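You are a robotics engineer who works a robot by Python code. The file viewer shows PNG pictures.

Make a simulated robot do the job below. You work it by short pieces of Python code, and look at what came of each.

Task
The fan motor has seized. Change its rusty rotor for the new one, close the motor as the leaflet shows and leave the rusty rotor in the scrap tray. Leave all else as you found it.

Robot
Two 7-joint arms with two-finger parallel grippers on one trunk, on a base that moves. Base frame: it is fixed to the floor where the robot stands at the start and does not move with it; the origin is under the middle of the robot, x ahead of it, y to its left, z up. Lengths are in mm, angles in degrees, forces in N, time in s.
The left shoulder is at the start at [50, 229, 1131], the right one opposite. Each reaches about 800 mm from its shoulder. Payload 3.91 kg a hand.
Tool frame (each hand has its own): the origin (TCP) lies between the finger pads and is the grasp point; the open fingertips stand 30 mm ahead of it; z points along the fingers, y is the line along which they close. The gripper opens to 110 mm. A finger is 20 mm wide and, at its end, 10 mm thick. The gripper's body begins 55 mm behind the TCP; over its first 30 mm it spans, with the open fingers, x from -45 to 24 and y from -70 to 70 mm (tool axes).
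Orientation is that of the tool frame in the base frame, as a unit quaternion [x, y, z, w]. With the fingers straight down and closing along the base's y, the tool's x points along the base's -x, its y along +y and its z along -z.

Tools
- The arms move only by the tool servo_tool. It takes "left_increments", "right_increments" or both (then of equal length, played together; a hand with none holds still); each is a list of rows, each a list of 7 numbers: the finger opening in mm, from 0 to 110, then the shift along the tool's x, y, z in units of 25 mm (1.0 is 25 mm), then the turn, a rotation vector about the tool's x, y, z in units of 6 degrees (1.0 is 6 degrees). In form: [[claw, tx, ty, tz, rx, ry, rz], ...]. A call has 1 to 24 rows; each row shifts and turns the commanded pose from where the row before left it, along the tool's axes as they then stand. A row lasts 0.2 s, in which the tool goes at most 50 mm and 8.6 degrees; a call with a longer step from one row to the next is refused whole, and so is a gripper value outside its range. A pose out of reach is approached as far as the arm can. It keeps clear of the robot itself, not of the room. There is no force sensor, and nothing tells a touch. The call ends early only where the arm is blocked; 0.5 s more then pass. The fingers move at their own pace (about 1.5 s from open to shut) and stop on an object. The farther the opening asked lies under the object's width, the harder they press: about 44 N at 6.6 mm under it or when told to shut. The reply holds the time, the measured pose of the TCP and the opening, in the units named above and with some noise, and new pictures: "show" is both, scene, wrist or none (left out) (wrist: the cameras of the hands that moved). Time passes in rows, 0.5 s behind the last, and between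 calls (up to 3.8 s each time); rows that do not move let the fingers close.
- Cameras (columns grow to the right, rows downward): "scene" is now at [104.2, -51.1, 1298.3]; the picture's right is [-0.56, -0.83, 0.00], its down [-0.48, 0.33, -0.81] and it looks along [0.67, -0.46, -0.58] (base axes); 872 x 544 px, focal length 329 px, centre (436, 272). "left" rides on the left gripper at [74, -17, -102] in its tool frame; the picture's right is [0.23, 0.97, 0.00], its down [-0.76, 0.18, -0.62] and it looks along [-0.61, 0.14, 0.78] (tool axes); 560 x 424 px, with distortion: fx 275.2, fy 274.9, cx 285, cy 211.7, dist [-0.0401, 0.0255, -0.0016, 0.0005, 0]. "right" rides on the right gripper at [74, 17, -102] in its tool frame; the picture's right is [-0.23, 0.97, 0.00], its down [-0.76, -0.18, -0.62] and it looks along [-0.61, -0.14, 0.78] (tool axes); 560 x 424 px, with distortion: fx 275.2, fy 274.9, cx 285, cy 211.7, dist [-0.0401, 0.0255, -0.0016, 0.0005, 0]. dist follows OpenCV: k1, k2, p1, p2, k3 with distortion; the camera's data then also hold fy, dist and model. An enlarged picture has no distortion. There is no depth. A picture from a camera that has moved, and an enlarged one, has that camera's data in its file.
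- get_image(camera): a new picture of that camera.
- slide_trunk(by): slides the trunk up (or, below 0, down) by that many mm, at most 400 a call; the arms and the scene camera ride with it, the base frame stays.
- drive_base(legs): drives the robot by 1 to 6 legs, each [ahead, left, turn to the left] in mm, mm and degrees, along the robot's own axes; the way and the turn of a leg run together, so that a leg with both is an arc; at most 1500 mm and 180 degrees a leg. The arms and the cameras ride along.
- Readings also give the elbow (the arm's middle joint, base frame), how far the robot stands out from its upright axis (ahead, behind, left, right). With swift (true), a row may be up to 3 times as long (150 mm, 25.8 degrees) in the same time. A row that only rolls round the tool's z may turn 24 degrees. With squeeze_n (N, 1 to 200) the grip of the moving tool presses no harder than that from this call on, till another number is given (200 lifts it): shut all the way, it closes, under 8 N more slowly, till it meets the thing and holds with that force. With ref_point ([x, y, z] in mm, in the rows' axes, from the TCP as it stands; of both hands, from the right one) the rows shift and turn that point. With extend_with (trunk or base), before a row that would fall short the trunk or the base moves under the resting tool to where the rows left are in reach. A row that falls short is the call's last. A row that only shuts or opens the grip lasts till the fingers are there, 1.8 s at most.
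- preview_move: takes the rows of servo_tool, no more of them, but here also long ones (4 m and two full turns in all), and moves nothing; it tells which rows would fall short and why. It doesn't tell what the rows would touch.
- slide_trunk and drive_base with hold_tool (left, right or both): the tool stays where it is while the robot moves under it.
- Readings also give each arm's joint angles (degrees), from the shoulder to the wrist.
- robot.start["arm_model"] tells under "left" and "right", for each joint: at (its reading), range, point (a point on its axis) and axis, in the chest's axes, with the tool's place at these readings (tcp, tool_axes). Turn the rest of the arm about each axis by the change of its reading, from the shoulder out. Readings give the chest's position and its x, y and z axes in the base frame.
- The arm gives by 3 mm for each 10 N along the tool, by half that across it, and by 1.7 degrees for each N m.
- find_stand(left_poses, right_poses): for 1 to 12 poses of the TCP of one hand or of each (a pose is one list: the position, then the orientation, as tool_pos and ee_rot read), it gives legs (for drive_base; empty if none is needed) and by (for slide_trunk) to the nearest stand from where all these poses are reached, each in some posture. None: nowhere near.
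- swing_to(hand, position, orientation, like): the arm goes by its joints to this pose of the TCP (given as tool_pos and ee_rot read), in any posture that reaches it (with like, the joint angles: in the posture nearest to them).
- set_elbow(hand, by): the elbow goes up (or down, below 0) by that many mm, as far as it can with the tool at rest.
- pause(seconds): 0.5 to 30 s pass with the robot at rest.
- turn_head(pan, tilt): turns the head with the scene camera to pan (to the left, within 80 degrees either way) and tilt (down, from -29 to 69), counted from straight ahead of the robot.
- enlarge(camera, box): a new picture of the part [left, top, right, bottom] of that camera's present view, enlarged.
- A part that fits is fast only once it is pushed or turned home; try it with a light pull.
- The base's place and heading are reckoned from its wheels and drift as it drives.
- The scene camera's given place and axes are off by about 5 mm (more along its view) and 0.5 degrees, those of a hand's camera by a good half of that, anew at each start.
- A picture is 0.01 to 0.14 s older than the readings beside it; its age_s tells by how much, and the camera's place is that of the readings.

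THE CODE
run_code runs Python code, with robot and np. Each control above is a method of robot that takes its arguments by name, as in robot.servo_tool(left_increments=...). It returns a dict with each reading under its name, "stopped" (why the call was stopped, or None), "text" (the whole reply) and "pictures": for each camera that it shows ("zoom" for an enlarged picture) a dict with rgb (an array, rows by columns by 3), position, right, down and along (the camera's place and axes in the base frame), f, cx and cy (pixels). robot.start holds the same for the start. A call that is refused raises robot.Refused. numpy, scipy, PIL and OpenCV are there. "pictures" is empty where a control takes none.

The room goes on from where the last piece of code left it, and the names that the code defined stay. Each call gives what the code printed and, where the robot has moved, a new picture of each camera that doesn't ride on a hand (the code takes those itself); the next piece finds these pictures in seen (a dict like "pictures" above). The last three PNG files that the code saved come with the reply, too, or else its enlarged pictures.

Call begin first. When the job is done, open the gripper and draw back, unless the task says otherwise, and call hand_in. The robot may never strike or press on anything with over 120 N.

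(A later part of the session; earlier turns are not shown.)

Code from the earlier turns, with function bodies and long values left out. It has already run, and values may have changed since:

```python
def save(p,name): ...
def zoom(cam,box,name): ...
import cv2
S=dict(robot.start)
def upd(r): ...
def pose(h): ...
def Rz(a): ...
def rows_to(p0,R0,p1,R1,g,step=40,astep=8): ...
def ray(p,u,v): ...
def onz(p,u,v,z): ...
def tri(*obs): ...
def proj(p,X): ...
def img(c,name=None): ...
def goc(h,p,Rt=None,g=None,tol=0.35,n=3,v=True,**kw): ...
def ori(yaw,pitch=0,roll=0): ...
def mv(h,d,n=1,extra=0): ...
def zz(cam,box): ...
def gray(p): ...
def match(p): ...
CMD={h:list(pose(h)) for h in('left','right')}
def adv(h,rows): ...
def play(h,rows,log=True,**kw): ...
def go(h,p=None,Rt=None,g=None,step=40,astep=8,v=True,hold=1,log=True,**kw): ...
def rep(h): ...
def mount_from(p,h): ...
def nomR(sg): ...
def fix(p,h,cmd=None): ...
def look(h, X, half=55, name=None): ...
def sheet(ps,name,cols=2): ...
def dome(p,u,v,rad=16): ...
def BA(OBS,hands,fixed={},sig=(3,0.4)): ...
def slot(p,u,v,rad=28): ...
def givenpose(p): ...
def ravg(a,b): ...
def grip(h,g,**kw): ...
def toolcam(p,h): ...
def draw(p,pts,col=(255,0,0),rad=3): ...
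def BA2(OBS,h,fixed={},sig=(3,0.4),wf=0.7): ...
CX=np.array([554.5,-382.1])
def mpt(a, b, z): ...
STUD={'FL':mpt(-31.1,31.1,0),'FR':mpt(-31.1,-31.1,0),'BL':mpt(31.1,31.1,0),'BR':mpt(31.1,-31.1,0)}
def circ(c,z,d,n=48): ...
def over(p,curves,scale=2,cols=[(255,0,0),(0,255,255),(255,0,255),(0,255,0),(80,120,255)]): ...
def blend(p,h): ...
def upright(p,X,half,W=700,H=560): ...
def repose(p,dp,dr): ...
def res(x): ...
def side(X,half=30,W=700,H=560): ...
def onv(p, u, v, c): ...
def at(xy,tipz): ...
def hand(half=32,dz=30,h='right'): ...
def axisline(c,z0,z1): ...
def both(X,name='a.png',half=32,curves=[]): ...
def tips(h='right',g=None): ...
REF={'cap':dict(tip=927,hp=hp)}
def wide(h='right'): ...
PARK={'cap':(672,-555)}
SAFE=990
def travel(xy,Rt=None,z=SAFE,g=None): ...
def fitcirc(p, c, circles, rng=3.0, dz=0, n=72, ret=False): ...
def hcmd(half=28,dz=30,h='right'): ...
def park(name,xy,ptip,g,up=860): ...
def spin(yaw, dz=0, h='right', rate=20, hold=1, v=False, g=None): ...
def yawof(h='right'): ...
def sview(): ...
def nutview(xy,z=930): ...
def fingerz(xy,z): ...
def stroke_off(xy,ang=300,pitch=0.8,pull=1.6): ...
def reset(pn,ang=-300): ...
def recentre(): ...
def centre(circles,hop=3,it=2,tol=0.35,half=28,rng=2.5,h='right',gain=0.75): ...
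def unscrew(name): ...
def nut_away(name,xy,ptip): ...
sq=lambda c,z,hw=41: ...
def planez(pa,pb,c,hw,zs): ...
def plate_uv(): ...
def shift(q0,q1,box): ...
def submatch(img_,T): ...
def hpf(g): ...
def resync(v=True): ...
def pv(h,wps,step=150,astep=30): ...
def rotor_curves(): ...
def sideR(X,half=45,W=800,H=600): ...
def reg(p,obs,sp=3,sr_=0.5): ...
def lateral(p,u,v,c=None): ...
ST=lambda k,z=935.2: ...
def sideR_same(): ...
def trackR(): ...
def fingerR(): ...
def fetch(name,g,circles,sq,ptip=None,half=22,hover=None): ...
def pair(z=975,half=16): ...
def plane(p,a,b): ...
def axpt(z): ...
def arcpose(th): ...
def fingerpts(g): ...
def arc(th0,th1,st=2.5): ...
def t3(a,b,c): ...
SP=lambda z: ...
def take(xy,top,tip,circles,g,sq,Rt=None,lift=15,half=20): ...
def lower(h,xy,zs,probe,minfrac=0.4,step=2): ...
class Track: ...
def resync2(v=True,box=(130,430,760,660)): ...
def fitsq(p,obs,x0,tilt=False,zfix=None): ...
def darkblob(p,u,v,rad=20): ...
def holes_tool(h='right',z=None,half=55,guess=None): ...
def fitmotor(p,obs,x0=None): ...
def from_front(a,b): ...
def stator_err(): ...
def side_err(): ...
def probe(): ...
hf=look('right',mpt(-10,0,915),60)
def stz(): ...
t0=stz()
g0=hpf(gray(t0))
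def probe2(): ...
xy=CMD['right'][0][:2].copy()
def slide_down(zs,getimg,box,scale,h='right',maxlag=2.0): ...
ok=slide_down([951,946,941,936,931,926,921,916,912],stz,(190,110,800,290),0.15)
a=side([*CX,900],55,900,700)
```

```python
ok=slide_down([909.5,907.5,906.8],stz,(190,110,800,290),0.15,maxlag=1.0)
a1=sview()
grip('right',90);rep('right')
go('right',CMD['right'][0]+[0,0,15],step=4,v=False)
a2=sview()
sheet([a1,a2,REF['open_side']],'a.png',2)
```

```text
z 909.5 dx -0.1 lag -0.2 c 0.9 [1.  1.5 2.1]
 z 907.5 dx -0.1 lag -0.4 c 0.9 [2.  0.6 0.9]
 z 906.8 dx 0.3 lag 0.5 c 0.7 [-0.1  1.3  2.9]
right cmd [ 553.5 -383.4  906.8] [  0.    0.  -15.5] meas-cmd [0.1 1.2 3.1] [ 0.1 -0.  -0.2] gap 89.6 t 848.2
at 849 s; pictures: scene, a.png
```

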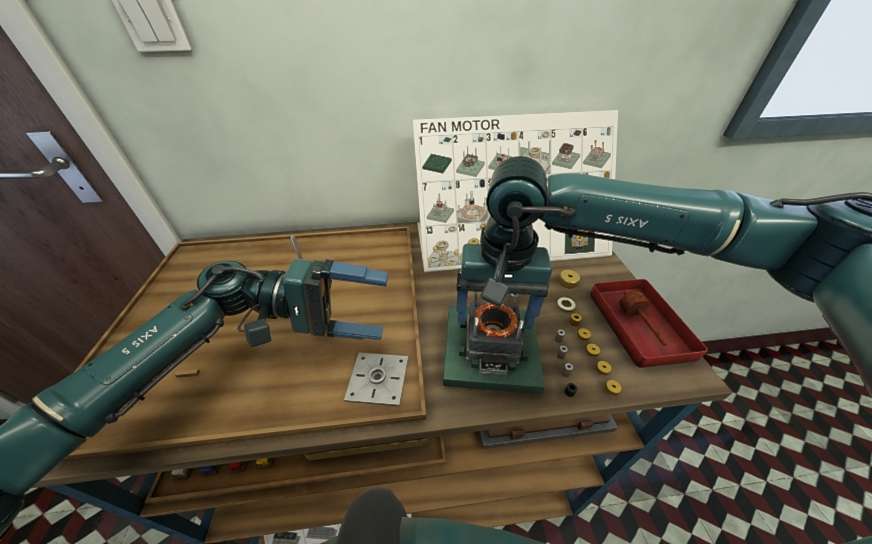

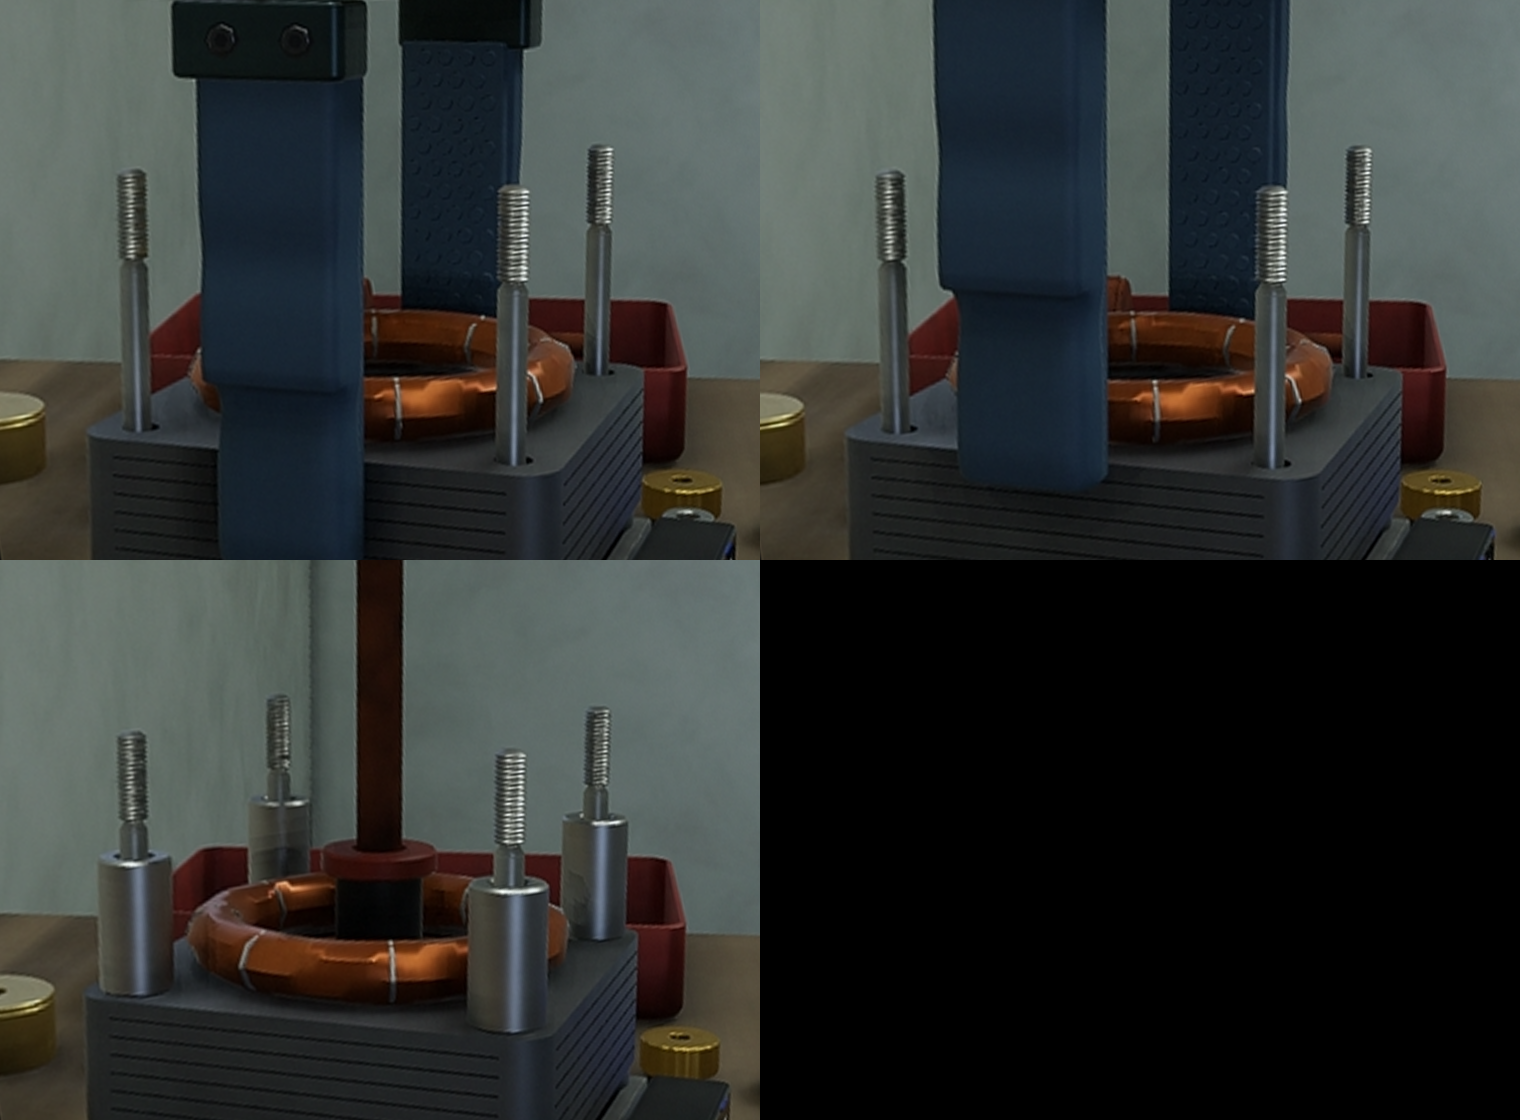

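```python
go('right',at(CMD['right'][0],SAFE),step=15,v=False)
a=sview()
print(STUD,PARK)
sheet([a,wide()],'a.png')
```

```text
{'FL': array([ 532.8422064 , -343.81997941,    0.        ]), 'FR': array([ 516.21997941, -403.7577936 ,    0.        ]), 'BL': array([ 592.78002059, -360.4422064 ,    0.        ]), 'BR': array([ 576.1577936 , -420.38002059,    0.        ])} {'cap': (672, -555), 'felt': (622, -552), 'bush': (583, -549), 'FL': (548, -546), 'BR': (515, -544), 'FR': (482, -542), 'BL': (450, -538), 'plate': (530, -192), 'washer': (684, -497), 'sleeve': (np.float64(455.5117398981621), np.float64(-477.10170715313956)), 'sp1': (np.float64(486.347914400838), np.float64(-485.6533351876438)), 'sp2': (np.float64(517.184088903514), np.float64(-494.20496322214797)), 'sp3': (np.float64(547.4857866540334), np.float64(-504.68385216306945))}
at 851 s; pictures: scene, a.png
```

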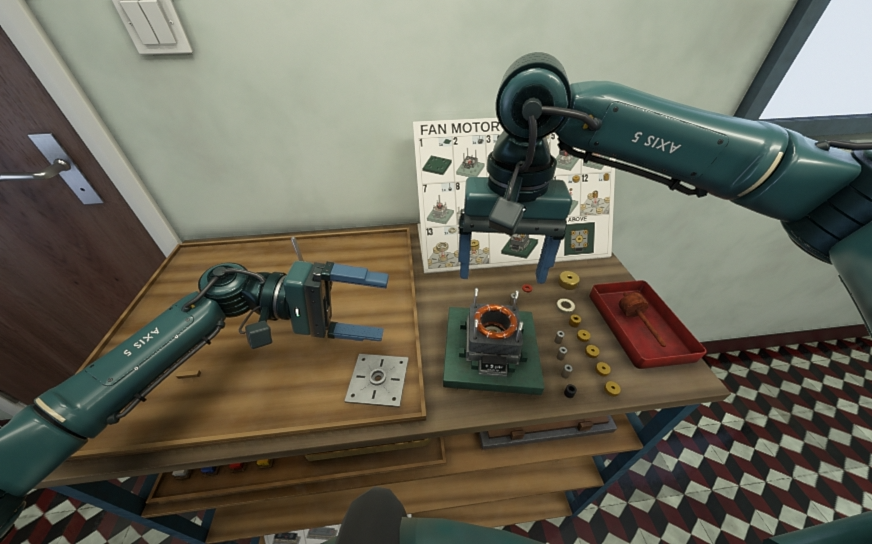

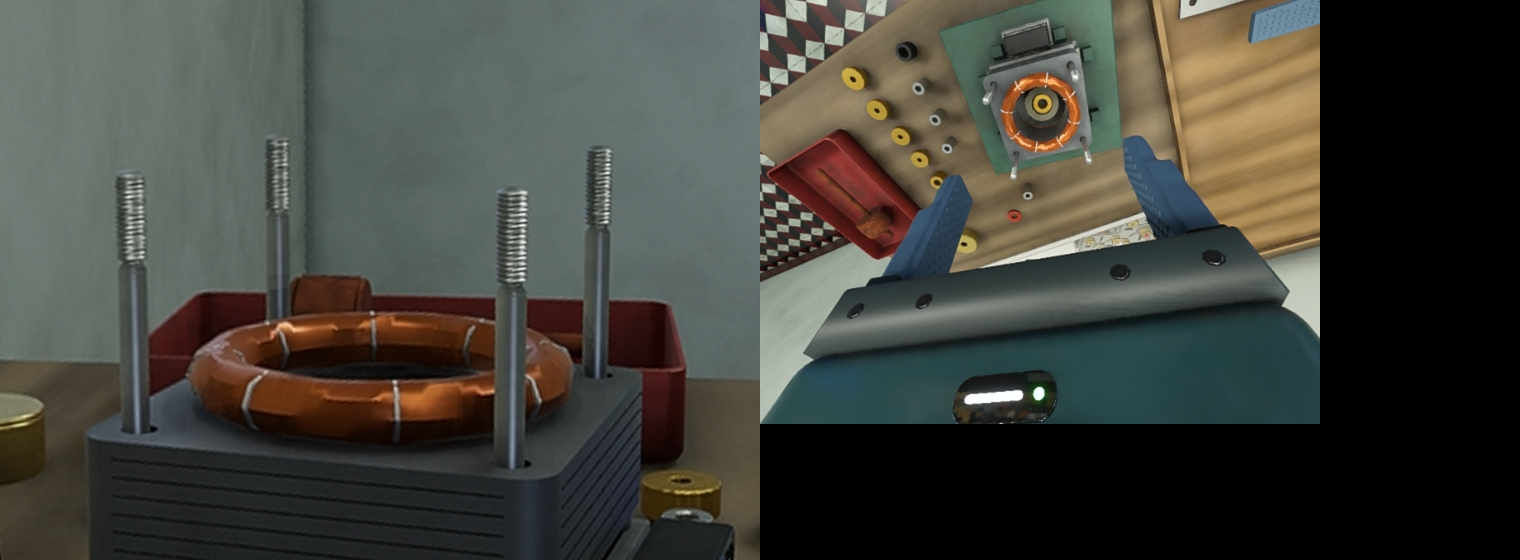

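```python
ims=take(np.array(PARK['sp1']),843.8,834.3,SP(843.8),22,10,lift=20,half=16)
sheet(ims+[wide()],'a.png',3)
```

```text
off [-0.48 -0.9 ] sc 10.0;  off [-0.78  0.42] sc 10.3;
  off [-0.76  0.56] sc 9.4;  off [0.56 0.32] sc 9.5;  off [-0.82 -0.4 ] sc 9.2;
right cmd [ 485.8 -485.7  864.3] [  0.    0.  -15.5] meas-cmd [1.9 1.7 1.9] [ 0.1 -0.2 -0.1] gap 11.8 t 861.5
at 863 s; pictures: scene, a.png
```

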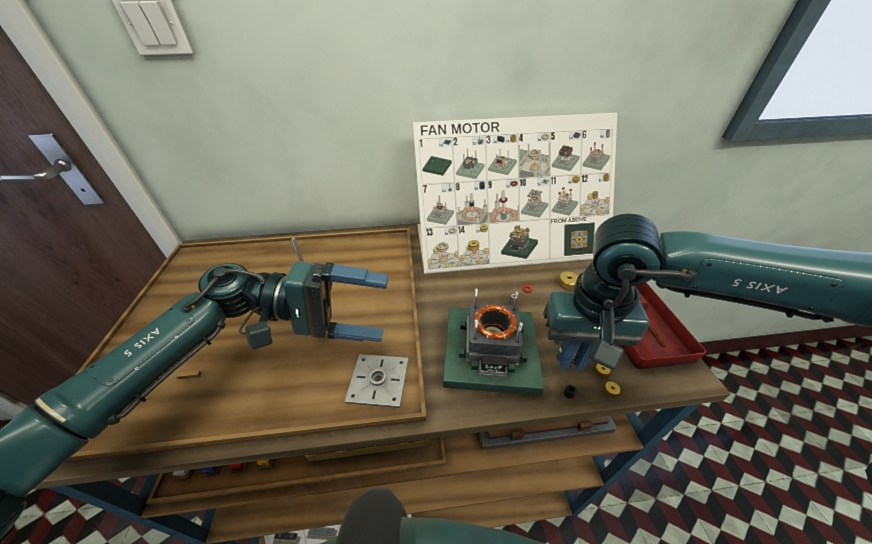

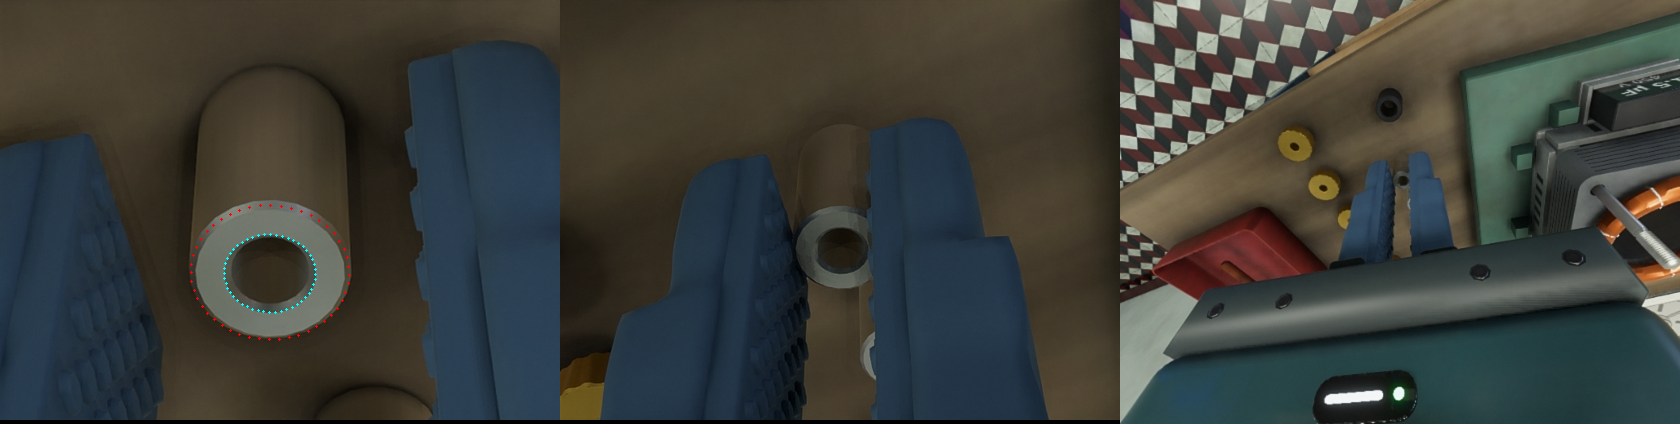

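```python
def rect(p,xy,z0,z1,hw=12,s=20):
    o=p['position'];n=np.array([xy[1]-o[1],-(xy[0]-o[0])]);n/=np.linalg.norm(n)   # to the right as seen from the camera (upright)
    l=np.arange(-hw*s,hw*s+1)/s;zs=z1-np.arange(int((z1-z0)*s)+1)/s
    L,Z=np.meshgrid(l,zs);P=np.stack([xy[0]+L*n[0],xy[1]+L*n[1],Z],-1).reshape(-1,3)
    uv=proj(p,P).reshape(*L.shape,2).astype(np.float32)
    im=cv2.remap(p['rgb'],uv[...,0],uv[...,1],cv2.INTER_CUBIC)
    return dict(rgb=im,n=n,hw=hw,s=s,z1=z1,z0=z0,xy=np.array(xy[:2],float))
def cyl(r,za,zb,d,rng=3.5,dd=0.35,guess=0):
    s=r['s'];im=cv2.GaussianBlur(r['rgb'].astype(np.float32),(0,0),1.5)
    band=im[int((r['z1']-zb)*s):int((r['z1']-za)*s)].mean(0)
    g=np.sqrt(np.linalg.norm(np.gradient(np.log(band+8),axis=0),axis=1));x=np.arange(len(g))/s-r['hw']
    best=max((np.interp(c-w/2,x,g)+np.interp(c+w/2,x,g),c,w) for c in guess+np.arange(-rng,rng,.05) for w in d+np.arange(-dd,dd+.01,.05))
    r.setdefault('marks',[]).append((best[1],best[2],za,zb))
    return best[1]
def draw(r,gain=1.4):
    im=np.clip(r['rgb']*gain,0,255).astype(np.uint8).copy();s=r['s']
    for c,w,za,zb in r.get('marks',[]):
        for e in(-w/2,w/2):
            u=int(round((c+e+r['hw'])*s))
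            for v in range(int((r['z1']-zb)*s),int((r['z1']-za)*s),8): cv2.circle(im,(u,v),1,(255,0,0),-1)
    for z in range(int(np.ceil(r['z0']/5)*5),int(r['z1']),5):
        v=int((r['z1']-z)*s);cv2.line(im,(0,v),(12,v),(255,255,0),1);cv2.putText(im,str(z),(14,v+4),0,0.4,(255,255,0),1)
    return im
k='BR';xy=STUD[k][:2]+[-0.7,-0.9]
travel(xy)
go('right',at(xy,957),step=10,hold=2)
sv=side([*STUD[k][:2],940],26,600,700);hp=look('right',[*STUD[k][:2],942],24)
r1=rect(sv,xy,915,965,14,14);r2=rect(hp,xy,905,975,14,10)
sheet([draw(r1),draw(r2),hp],'a.png',3)
```

```text
right cmd [ 575.5 -421.3  987. ] [  0.    0.  -15.5] meas-cmd [1.5 1.3 0.8] [ 0.1 -0.2 -0.1] gap 11.3 t 867.4
at 867 s; pictures: scene, a.png
```

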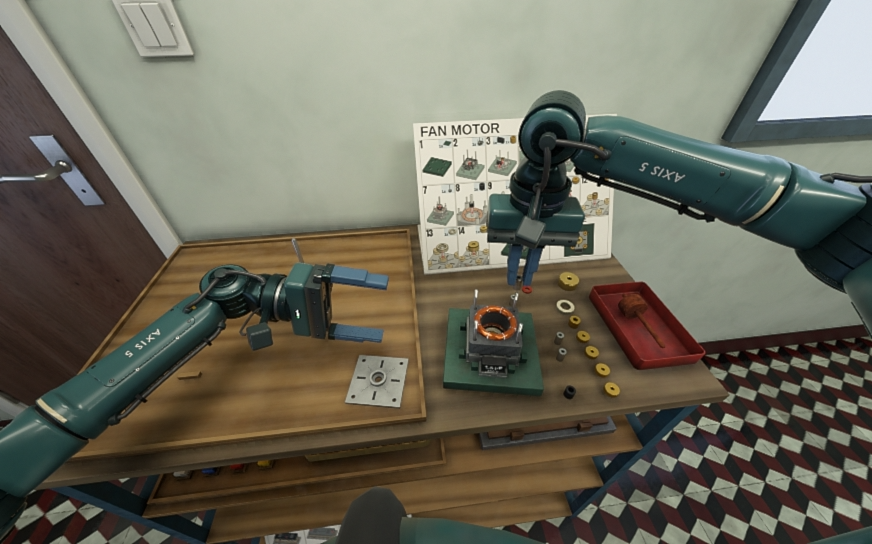

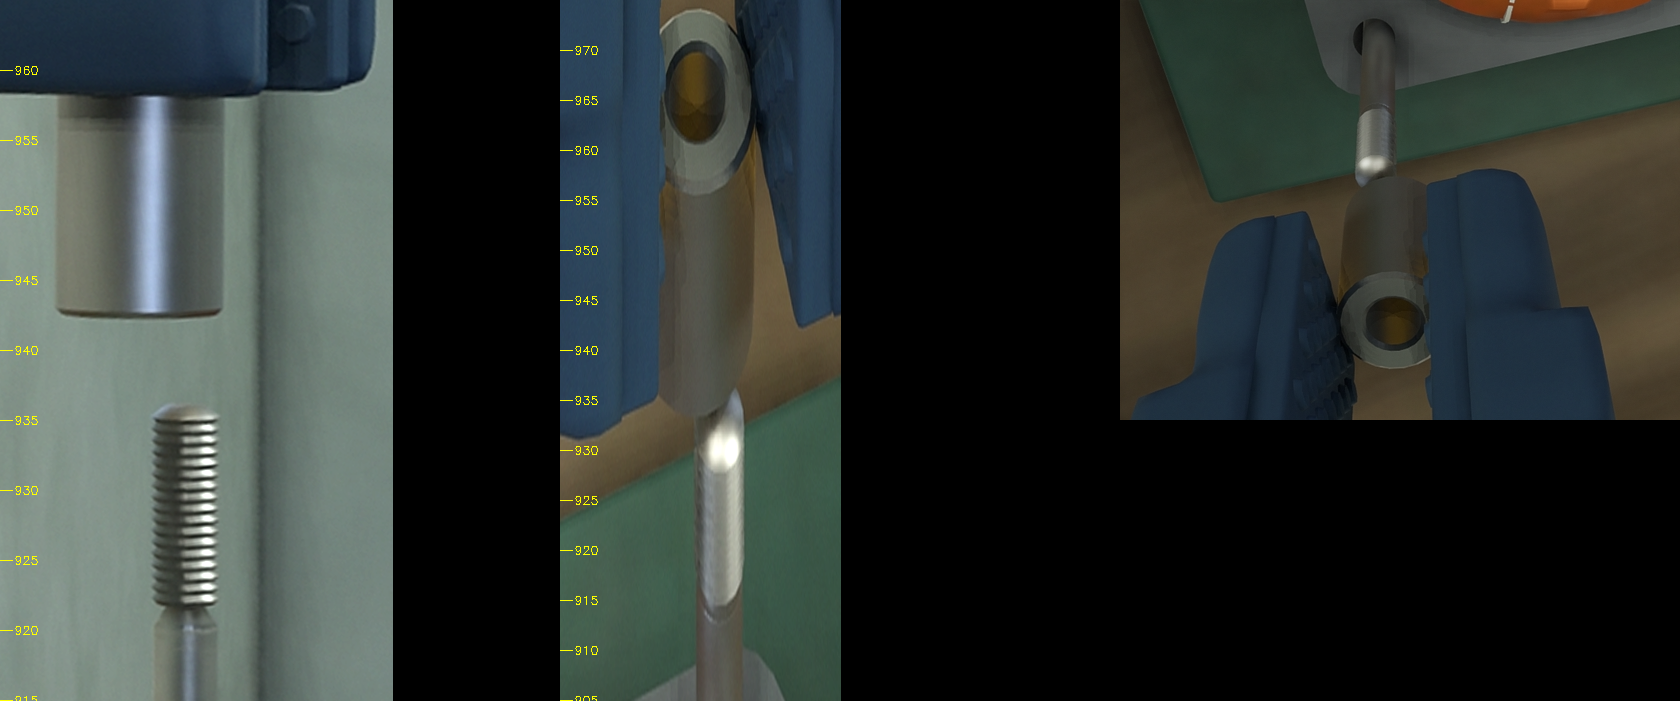

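```python
def measure(target,part,stud):
    """part: dict(bot=tip-bottom distance, d, top circles rel. to tip); stud: dict(tip,d)"""
    p=CMD['right'][0];tip=p[2]-30;xy=p[:2].copy();zb=tip-part['bot'];zt=stud['tip']
    sv=side([*xy,(zb+zt)/2+1],22,600,700);r1=rect(sv,xy,zt-16,zb+14,16,14)
    a1=cyl(r1,zb+part['band'][0],zb+part['band'][1],part['d'],rng=5);b1=cyl(r1,zt-stud['band'][1],zt-stud['band'][0],stud['d'],rng=5)
    hp=look('right',[*xy,zt+6],24);r2=rect(hp,xy,zt-32,tip+22,14,9)
    c=fitcirc(hp,xy,[(tip+z,d) for z,d in part['circ']],rng=2.5);a2=(c-xy)@r2['n']
    b2=cyl(r2,zt-stud['hband'][1],zt-stud['hband'][0],stud['hd'],rng=4.5)
    r2['marks'].append((a2,part['circ'][0][1],tip+part['circ'][0][0]-3,tip+part['circ'][0][0]+3))
    e=np.linalg.solve(np.stack([r1['n'],r2['n']]),[b1-a1,b2-a2])
    print('  side',round(a1,2),round(b1,2),'hand',round(a2,2),round(b2,2),'-> move',np.round(e,2))
    return e,[draw(r1),draw(r2)]
def align(part,stud,it=4,tol=0.4,hop=3,gain=0.85):
    for i in range(it+1):
        e,ims=measure(None,part,stud)
        if np.linalg.norm(e)<tol or i==it or np.linalg.norm(e)>7: break
        p=CMD['right'][0].copy();q=p+[*(gain*e),0]
        go('right',q+[0,0,hop],v=False,hold=0,log=False);go('right',q,v=False,hold=2,log=False)
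    return e,ims
P_SP=dict(bot=14.3,d=11.9,band=(2,10),circ=[(8.8,11.4),(8.8,6.6)])
S_ST=dict(tip=935.9,d=4.7,band=(2.5,12),hd=4.9,hband=(10,19))
e,ims0=measure(None,P_SP,S_ST)
go('right',CMD['right'][0]+[*e,0],v=False,hold=1)
go('right',at(CMD['right'][0],953),v=False,hold=2)
e,ims=align(P_SP,S_ST);rep('right')
sheet(ims0+ims,'a.png',4)
```

```text
side -4.0 -0.8 hand -0.38 1.9 -> move [-3.13 -0.85]
  side -3.8 -4.0 hand -0.35 -1.2 -> move [0.11 0.91]
  side -3.75 -3.8 hand -0.35 -0.8 -> move [0.   0.51]
  side -3.45 -3.75 hand -0.38 -0.5 -> move [ 0.31 -0.04]
right cmd [ 572.4 -420.9  983. ] [  0.    0.  -15.5] meas-cmd [0.3 1.  1.6] [ 0.1 -0.2 -0.1] gap 11.3 t 871.1
at 871 s; pictures: scene, a.png
```

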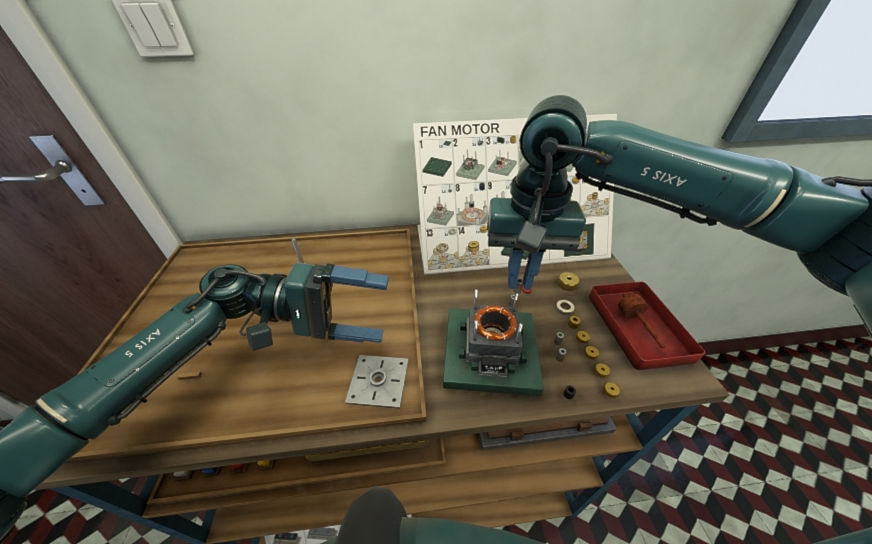

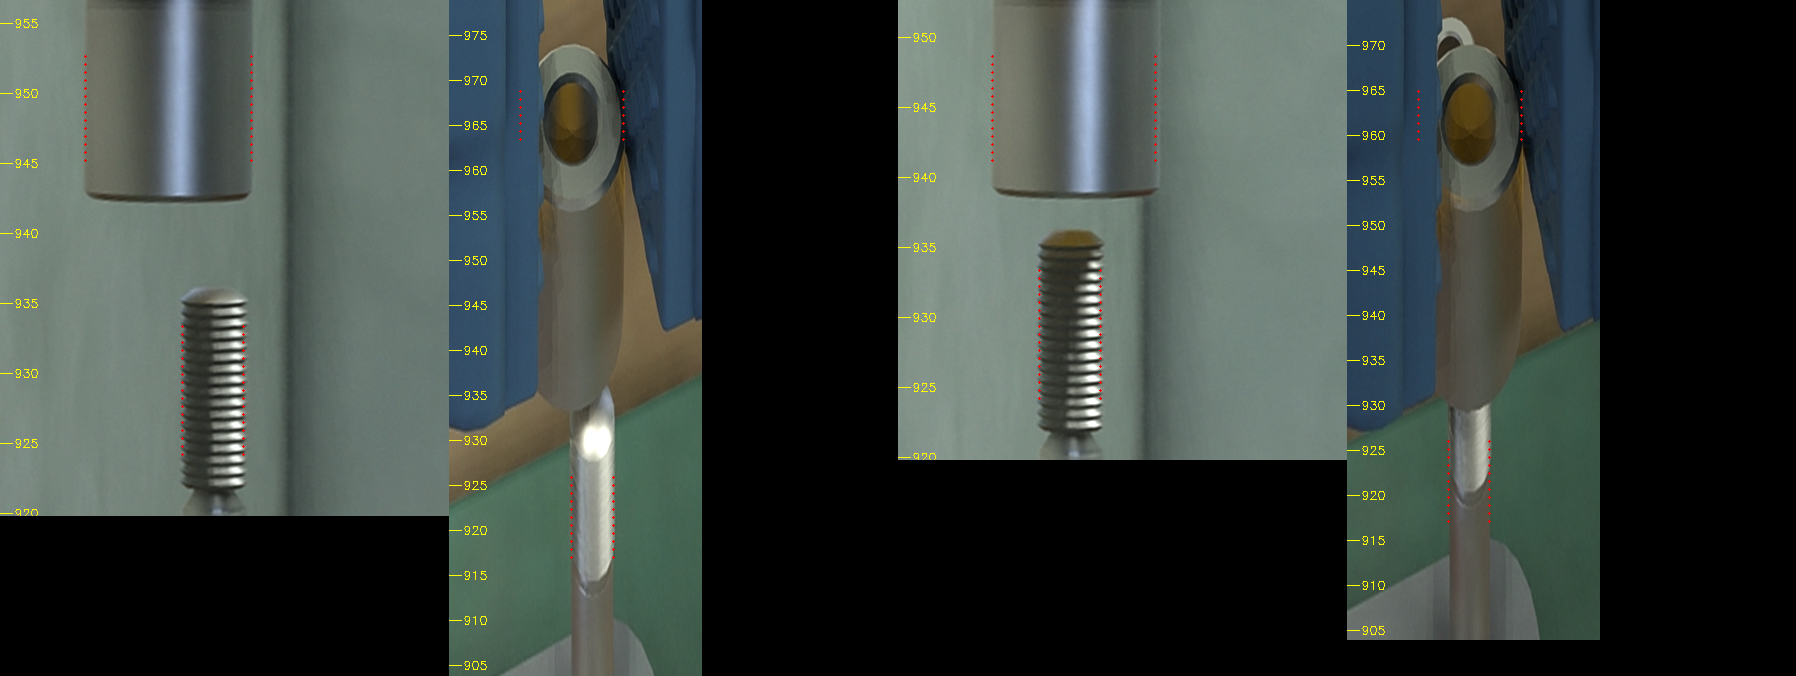

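```python
def botz(part,rng=6):
    p=CMD['right'][0];tip=p[2]-30;xy=p[:2];zb=tip-part['bot']
    sv=side([*xy,zb+3],16,600,600);r=rect(sv,xy,zb-10,zb+18,16,12)
    a=cyl(r,zb+part['band'][0]+2,zb+part['band'][1],part['d'],rng=5)
    s=r['s'];im=cv2.GaussianBlur(r['rgb'].astype(np.float32),(0,0),1.2);l=np.arange(im.shape[1])/s-r['hw']
    m=(np.abs(l-a)>part.get('rin',3))&(np.abs(l-a)<part['d']/2-0.8)
    g=np.linalg.norm(np.gradient(np.log(im[:,m]+8),axis=0),axis=2).mean(1);z=r['z1']-np.arange(len(g))/s
    ok=(z>zb-2)&(z<zb+rng);zz_=z[ok][np.argmax(g[ok])]
    d=draw(r);v=int((r['z1']-zz_)*s);cv2.line(d,(40,v),(70,v),(0,255,0),1)
    return zz_-zb,d
def enter(part,tips,maxlag=1.5):
    ims=[]
    for z in tips:
        go('right',at(CMD['right'][0],z),step=2,hold=1,v=False,log=False);lag,d=botz(part);ims.append(d)
        print('  tip',z,'lag',round(lag,1),np.round(pose('right')[0]-CMD['right'][0],1))
        if lag>maxlag: return False,ims
    return True,ims
ok,ims=enter(P_SP,[950.5,948,945,941])
sheet(ims,'a.png',4);print(ok)
```

```text
tip 950.5 lag -0.3 [0.6 1.2 2.3]
  tip 948 lag -0.9 [1.2 1.4 0.6]
  tip 945 lag -0.8 [1.1 0.7 1.5]
  tip 941 lag -0.6 [2.2 1.7 1.4]
True
at 874 s; pictures: scene, a.png
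```

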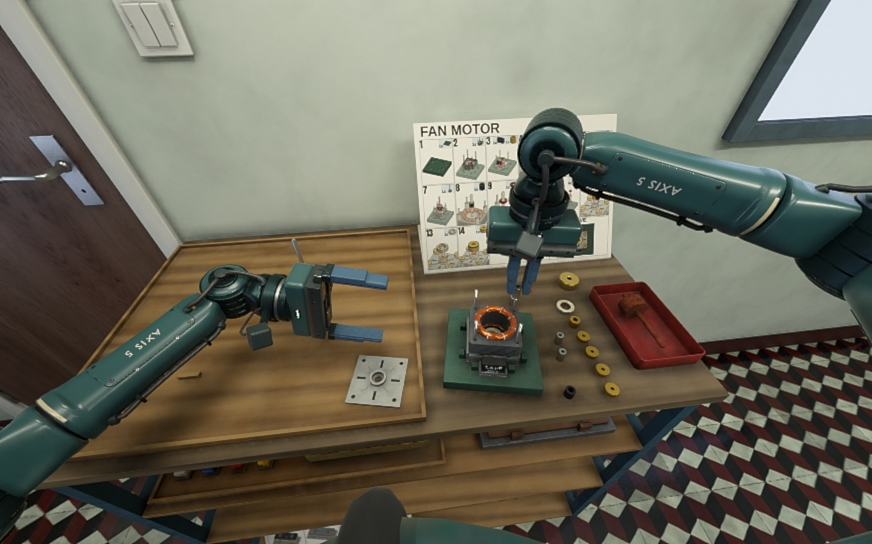

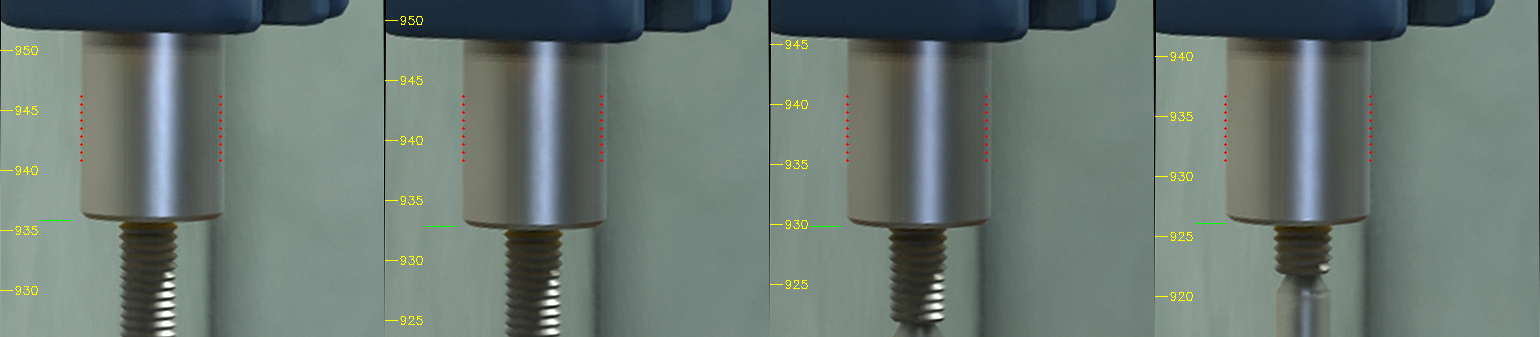

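```python
def seat(tip,g,up=950,view=None,mid=None):
    go('right',at(CMD['right'][0],tip+4),step=4,hold=0,v=False,log=False)
    go('right',at(CMD['right'][0],tip),step=2,hold=1,v=True,log=False)
    a=sview();grip('right',g)
    go('right',at(CMD['right'][0],tip+10),step=4,hold=1,v=False,log=False)
    b=sview()
    return [a,b]
ims=seat(908.8,20)
sheet(ims,'a.png',2)
```

```text
right cmd [ 572.4 -420.9  938.8] [  0.    0.  -15.5] meas-cmd [ 0.4  1.2 -0. ] [ 0.1 -0.2 -0.2] gap 11.3 t 876.8
at 879 s; pictures: scene, a.png
```

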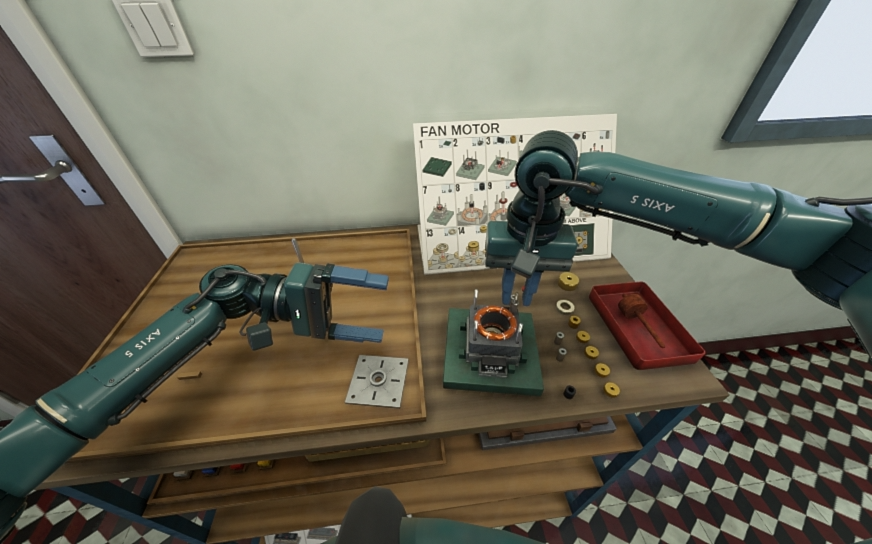

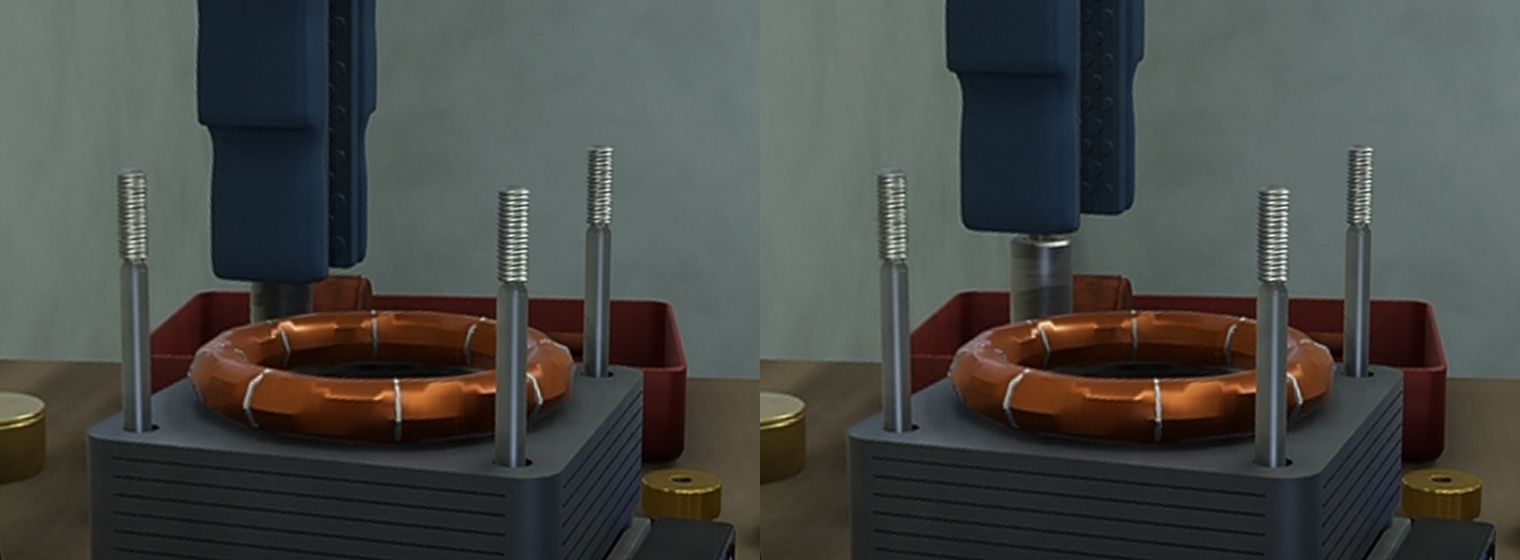

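```python
SCMD={'BR':CMD['right'][0][:2].copy()}
go('right',at(CMD['right'][0],945),step=8,hold=0,v=False)
ims=take(np.array(PARK['sp2']),843.8,834.3,SP(843.8),22,10,lift=20,half=16)
assert 10.5<S['right_finger_gap']<13
k='FR';xy=STUD[k][:2]+(SCMD['BR']-STUD['BR'][:2])
travel(xy);go('right',at(xy,960),step=12,hold=0,v=False);go('right',at(xy,954),step=4,hold=2)
e,ims2=align(P_SP,S_ST)
sheet([ims[1]]+ims2,'a.png',3)
```

```text
off [-0.54  0.78] sc 10.0;  off [-0.48  0.78] sc 10.0;
  off [-0.46  0.32] sc 9.0;  off [-0.88 -0.1 ] sc 8.9;  off [ 0.14 -0.16] sc 9.2;
right cmd [ 515.8 -493.5  864.3] [  0.    0.  -15.5] meas-cmd [1.  2.2 2.3] [-0.  -0.2 -0.1] gap 10.8 t 890.9
right cmd [ 512.5 -404.3  984. ] [  0.    0.  -15.5] meas-cmd [1.  0.4 1.4] [ 0.1 -0.2 -0.1] gap 10.7 t 897.0
  side -3.25 -3.55 hand -0.62 1.45 -> move [ 0.1  -2.44]
  side -3.95 -3.25 hand -0.62 0.15 -> move [-0.74 -0.47]
  side -4.0 -3.9 hand -0.62 -0.55 -> move [-0.1  -0.02]
at 900 s; pictures: scene, a.png
```

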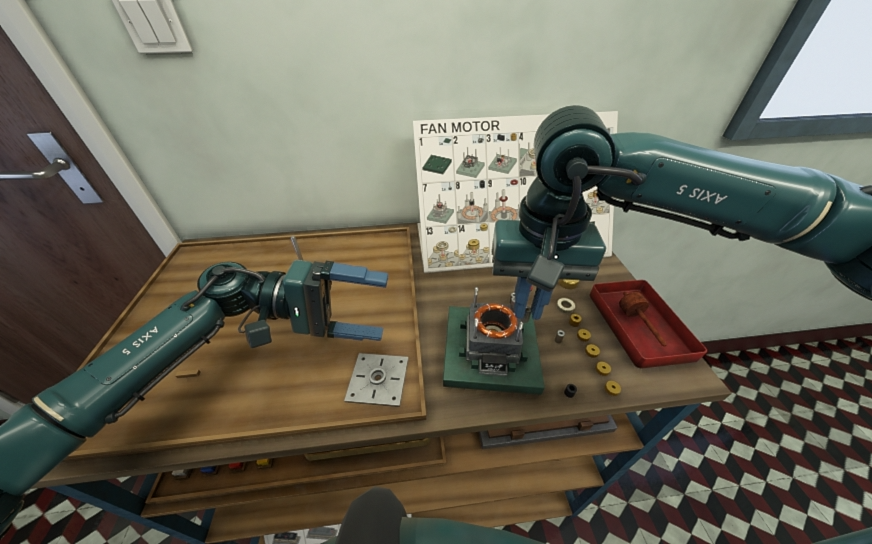

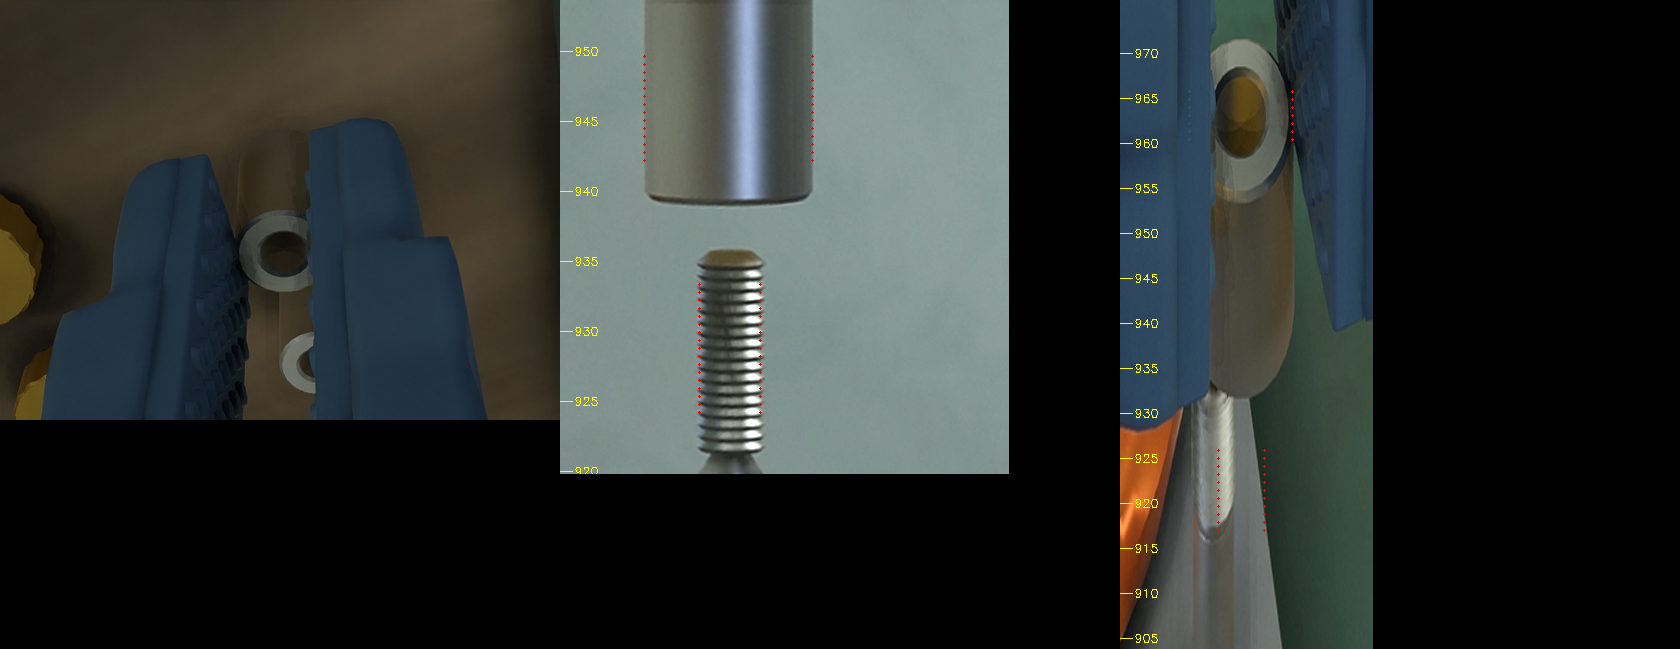

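```python
cyl_edge=cyl
def bright(r,za,zb,d,rng=4.5):
    s=r['s'];im=cv2.GaussianBlur(r['rgb'].astype(np.float32),(0,0),1.0)
    band=im[int((r['z1']-zb)*s):int((r['z1']-za)*s)].min(2).mean(0);x=np.arange(len(band))/s-r['hw']
    cs=np.arange(-rng,rng,.05);sc=[np.sqrt(band[np.abs(x-c)<d/2]).mean() for c in cs];c0=cs[int(np.argmax(sc))]
    return cyl_edge(r,za,zb,d,rng=0.9,dd=0.3,guess=c0)
def measure(target,part,stud):
    p=CMD['right'][0];tip=p[2]-30;xy=p[:2].copy();zb=tip-part['bot'];zt=stud['tip']
    sv=side([*xy,(zb+zt)/2+1],22,600,700);r1=rect(sv,xy,zt-16,zb+14,18,14)
    a1=cyl(r1,zb+part['band'][0],zb+part['band'][1],part['d'],rng=2.5,guess=part.get('g',-3));b1=cyl(r1,zt-stud['band'][1],zt-stud['band'][0],stud['d'],rng=4,guess=part.get('g',-3))
    hp=look('right',[*xy,zt+stud.get('lookz',6)],stud.get('half',24));r2=rect(hp,xy,zt-stud['hband'][1]-14,tip+22,14,9)
    c=fitcirc(hp,xy,[(tip+z,d) for z,d in part['circ']],rng=2.5);a2=(c-xy)@r2['n']
    b2=(bright if stud.get('bright',True) else cyl)(r2,zt-stud['hband'][1],zt-stud['hband'][0],stud['hd'],rng=4.5)
    r2['marks'].append((a2,part['circ'][0][1],tip+part['circ'][0][0]-3,tip+part['circ'][0][0]+3))
    e=np.linalg.solve(np.stack([r1['n'],r2['n']]),[b1-a1,b2-a2])
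    print('  side',round(a1,2),round(b1,2),'hand',round(a2,2),round(b2,2),'-> move',np.round(e,2))
    return e,[draw(r1),draw(r2)]
S_ST['hband']=(8,14)
e,ims2=align(P_SP,S_ST);rep('right')
sheet(ims2,'a.png',3)
```

```text
side -4.0 -3.9 hand -0.62 -3.75 -> move [0.19 3.49]
  side -4.5 -3.9 hand -0.65 -0.3 -> move [-0.61 -0.06]
  side -3.7 -4.45 hand -0.62 -1.75 -> move [0.82 0.83]
  side -3.7 -3.75 hand -1.11 0.5 -> move [-0.1  -1.79]
  side -3.7 -3.75 hand -1.0 -1.6 -> move [0.1  0.63]
right cmd [ 512.2 -404.7  984. ] [  0.    0.  -15.5] meas-cmd [0.7 1.1 1.7] [ 0.1 -0.2 -0.1] gap 10.7 t 904.8
at 905 s; pictures: scene, a.png
```

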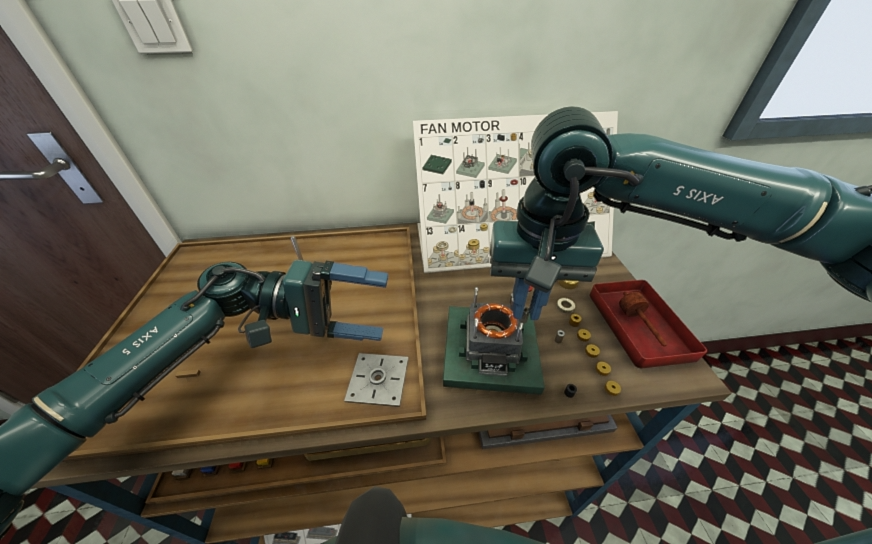

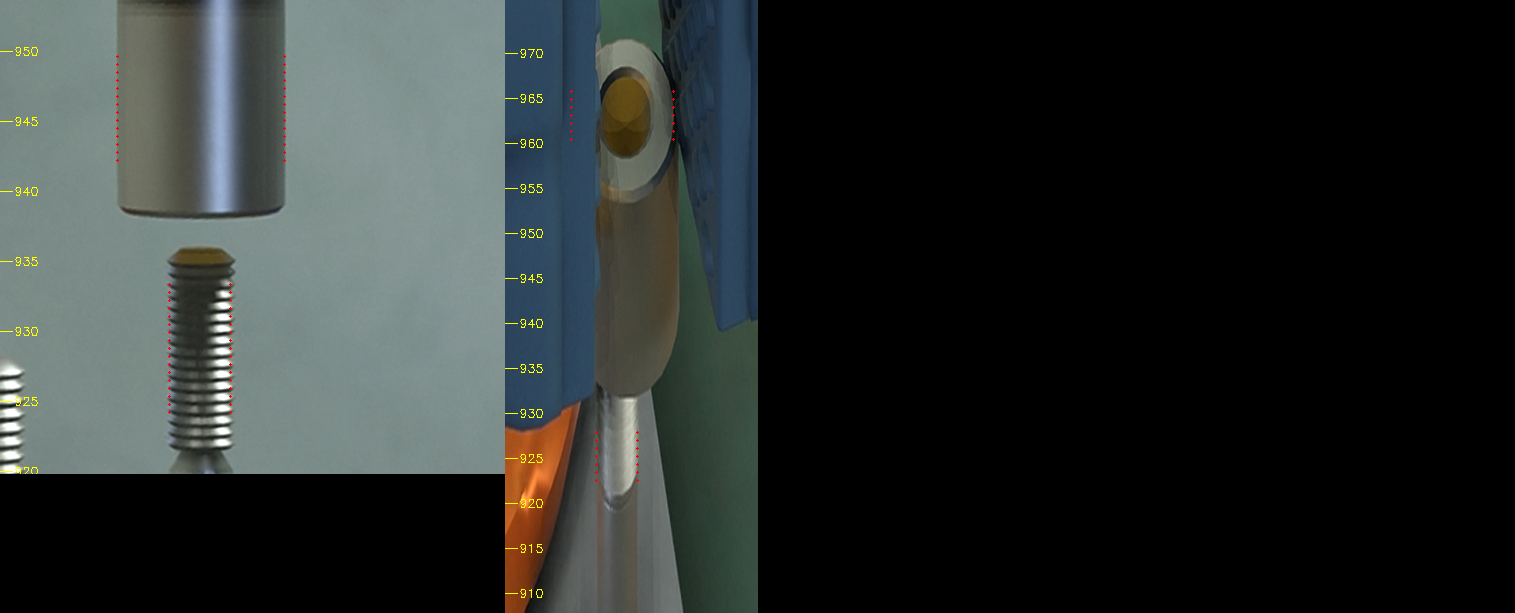

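```python
go('right',CMD['right'][0]+[0.1,0.7,0],v=False,hold=0)
ok,ims=enter(P_SP,[951,948.5,945.5,941])
if ok:
    SCMD['FR']=CMD['right'][0][:2].copy()
    sheet(seat(908.8,20),'b.png',2)
sheet(ims,'a.png',4);print(ok)
```

```text
tip 951 lag -0.2 [1.3 0.6 2.1]
  tip 948.5 lag -0.3 [0.7 1.2 2.8]
  tip 945.5 lag 0.0 [1.5 2.4 2.5]
  tip 941 lag 0.2 [0.7 1.  3. ]
right cmd [ 512.3 -404.   938.8] [  0.    0.  -15.5] meas-cmd [0.9 2.4 2.8] [ 0.1 -0.2 -0.1] gap 10.7 t 911.2
True
at 913 s; pictures: scene, b.png, a.png
```

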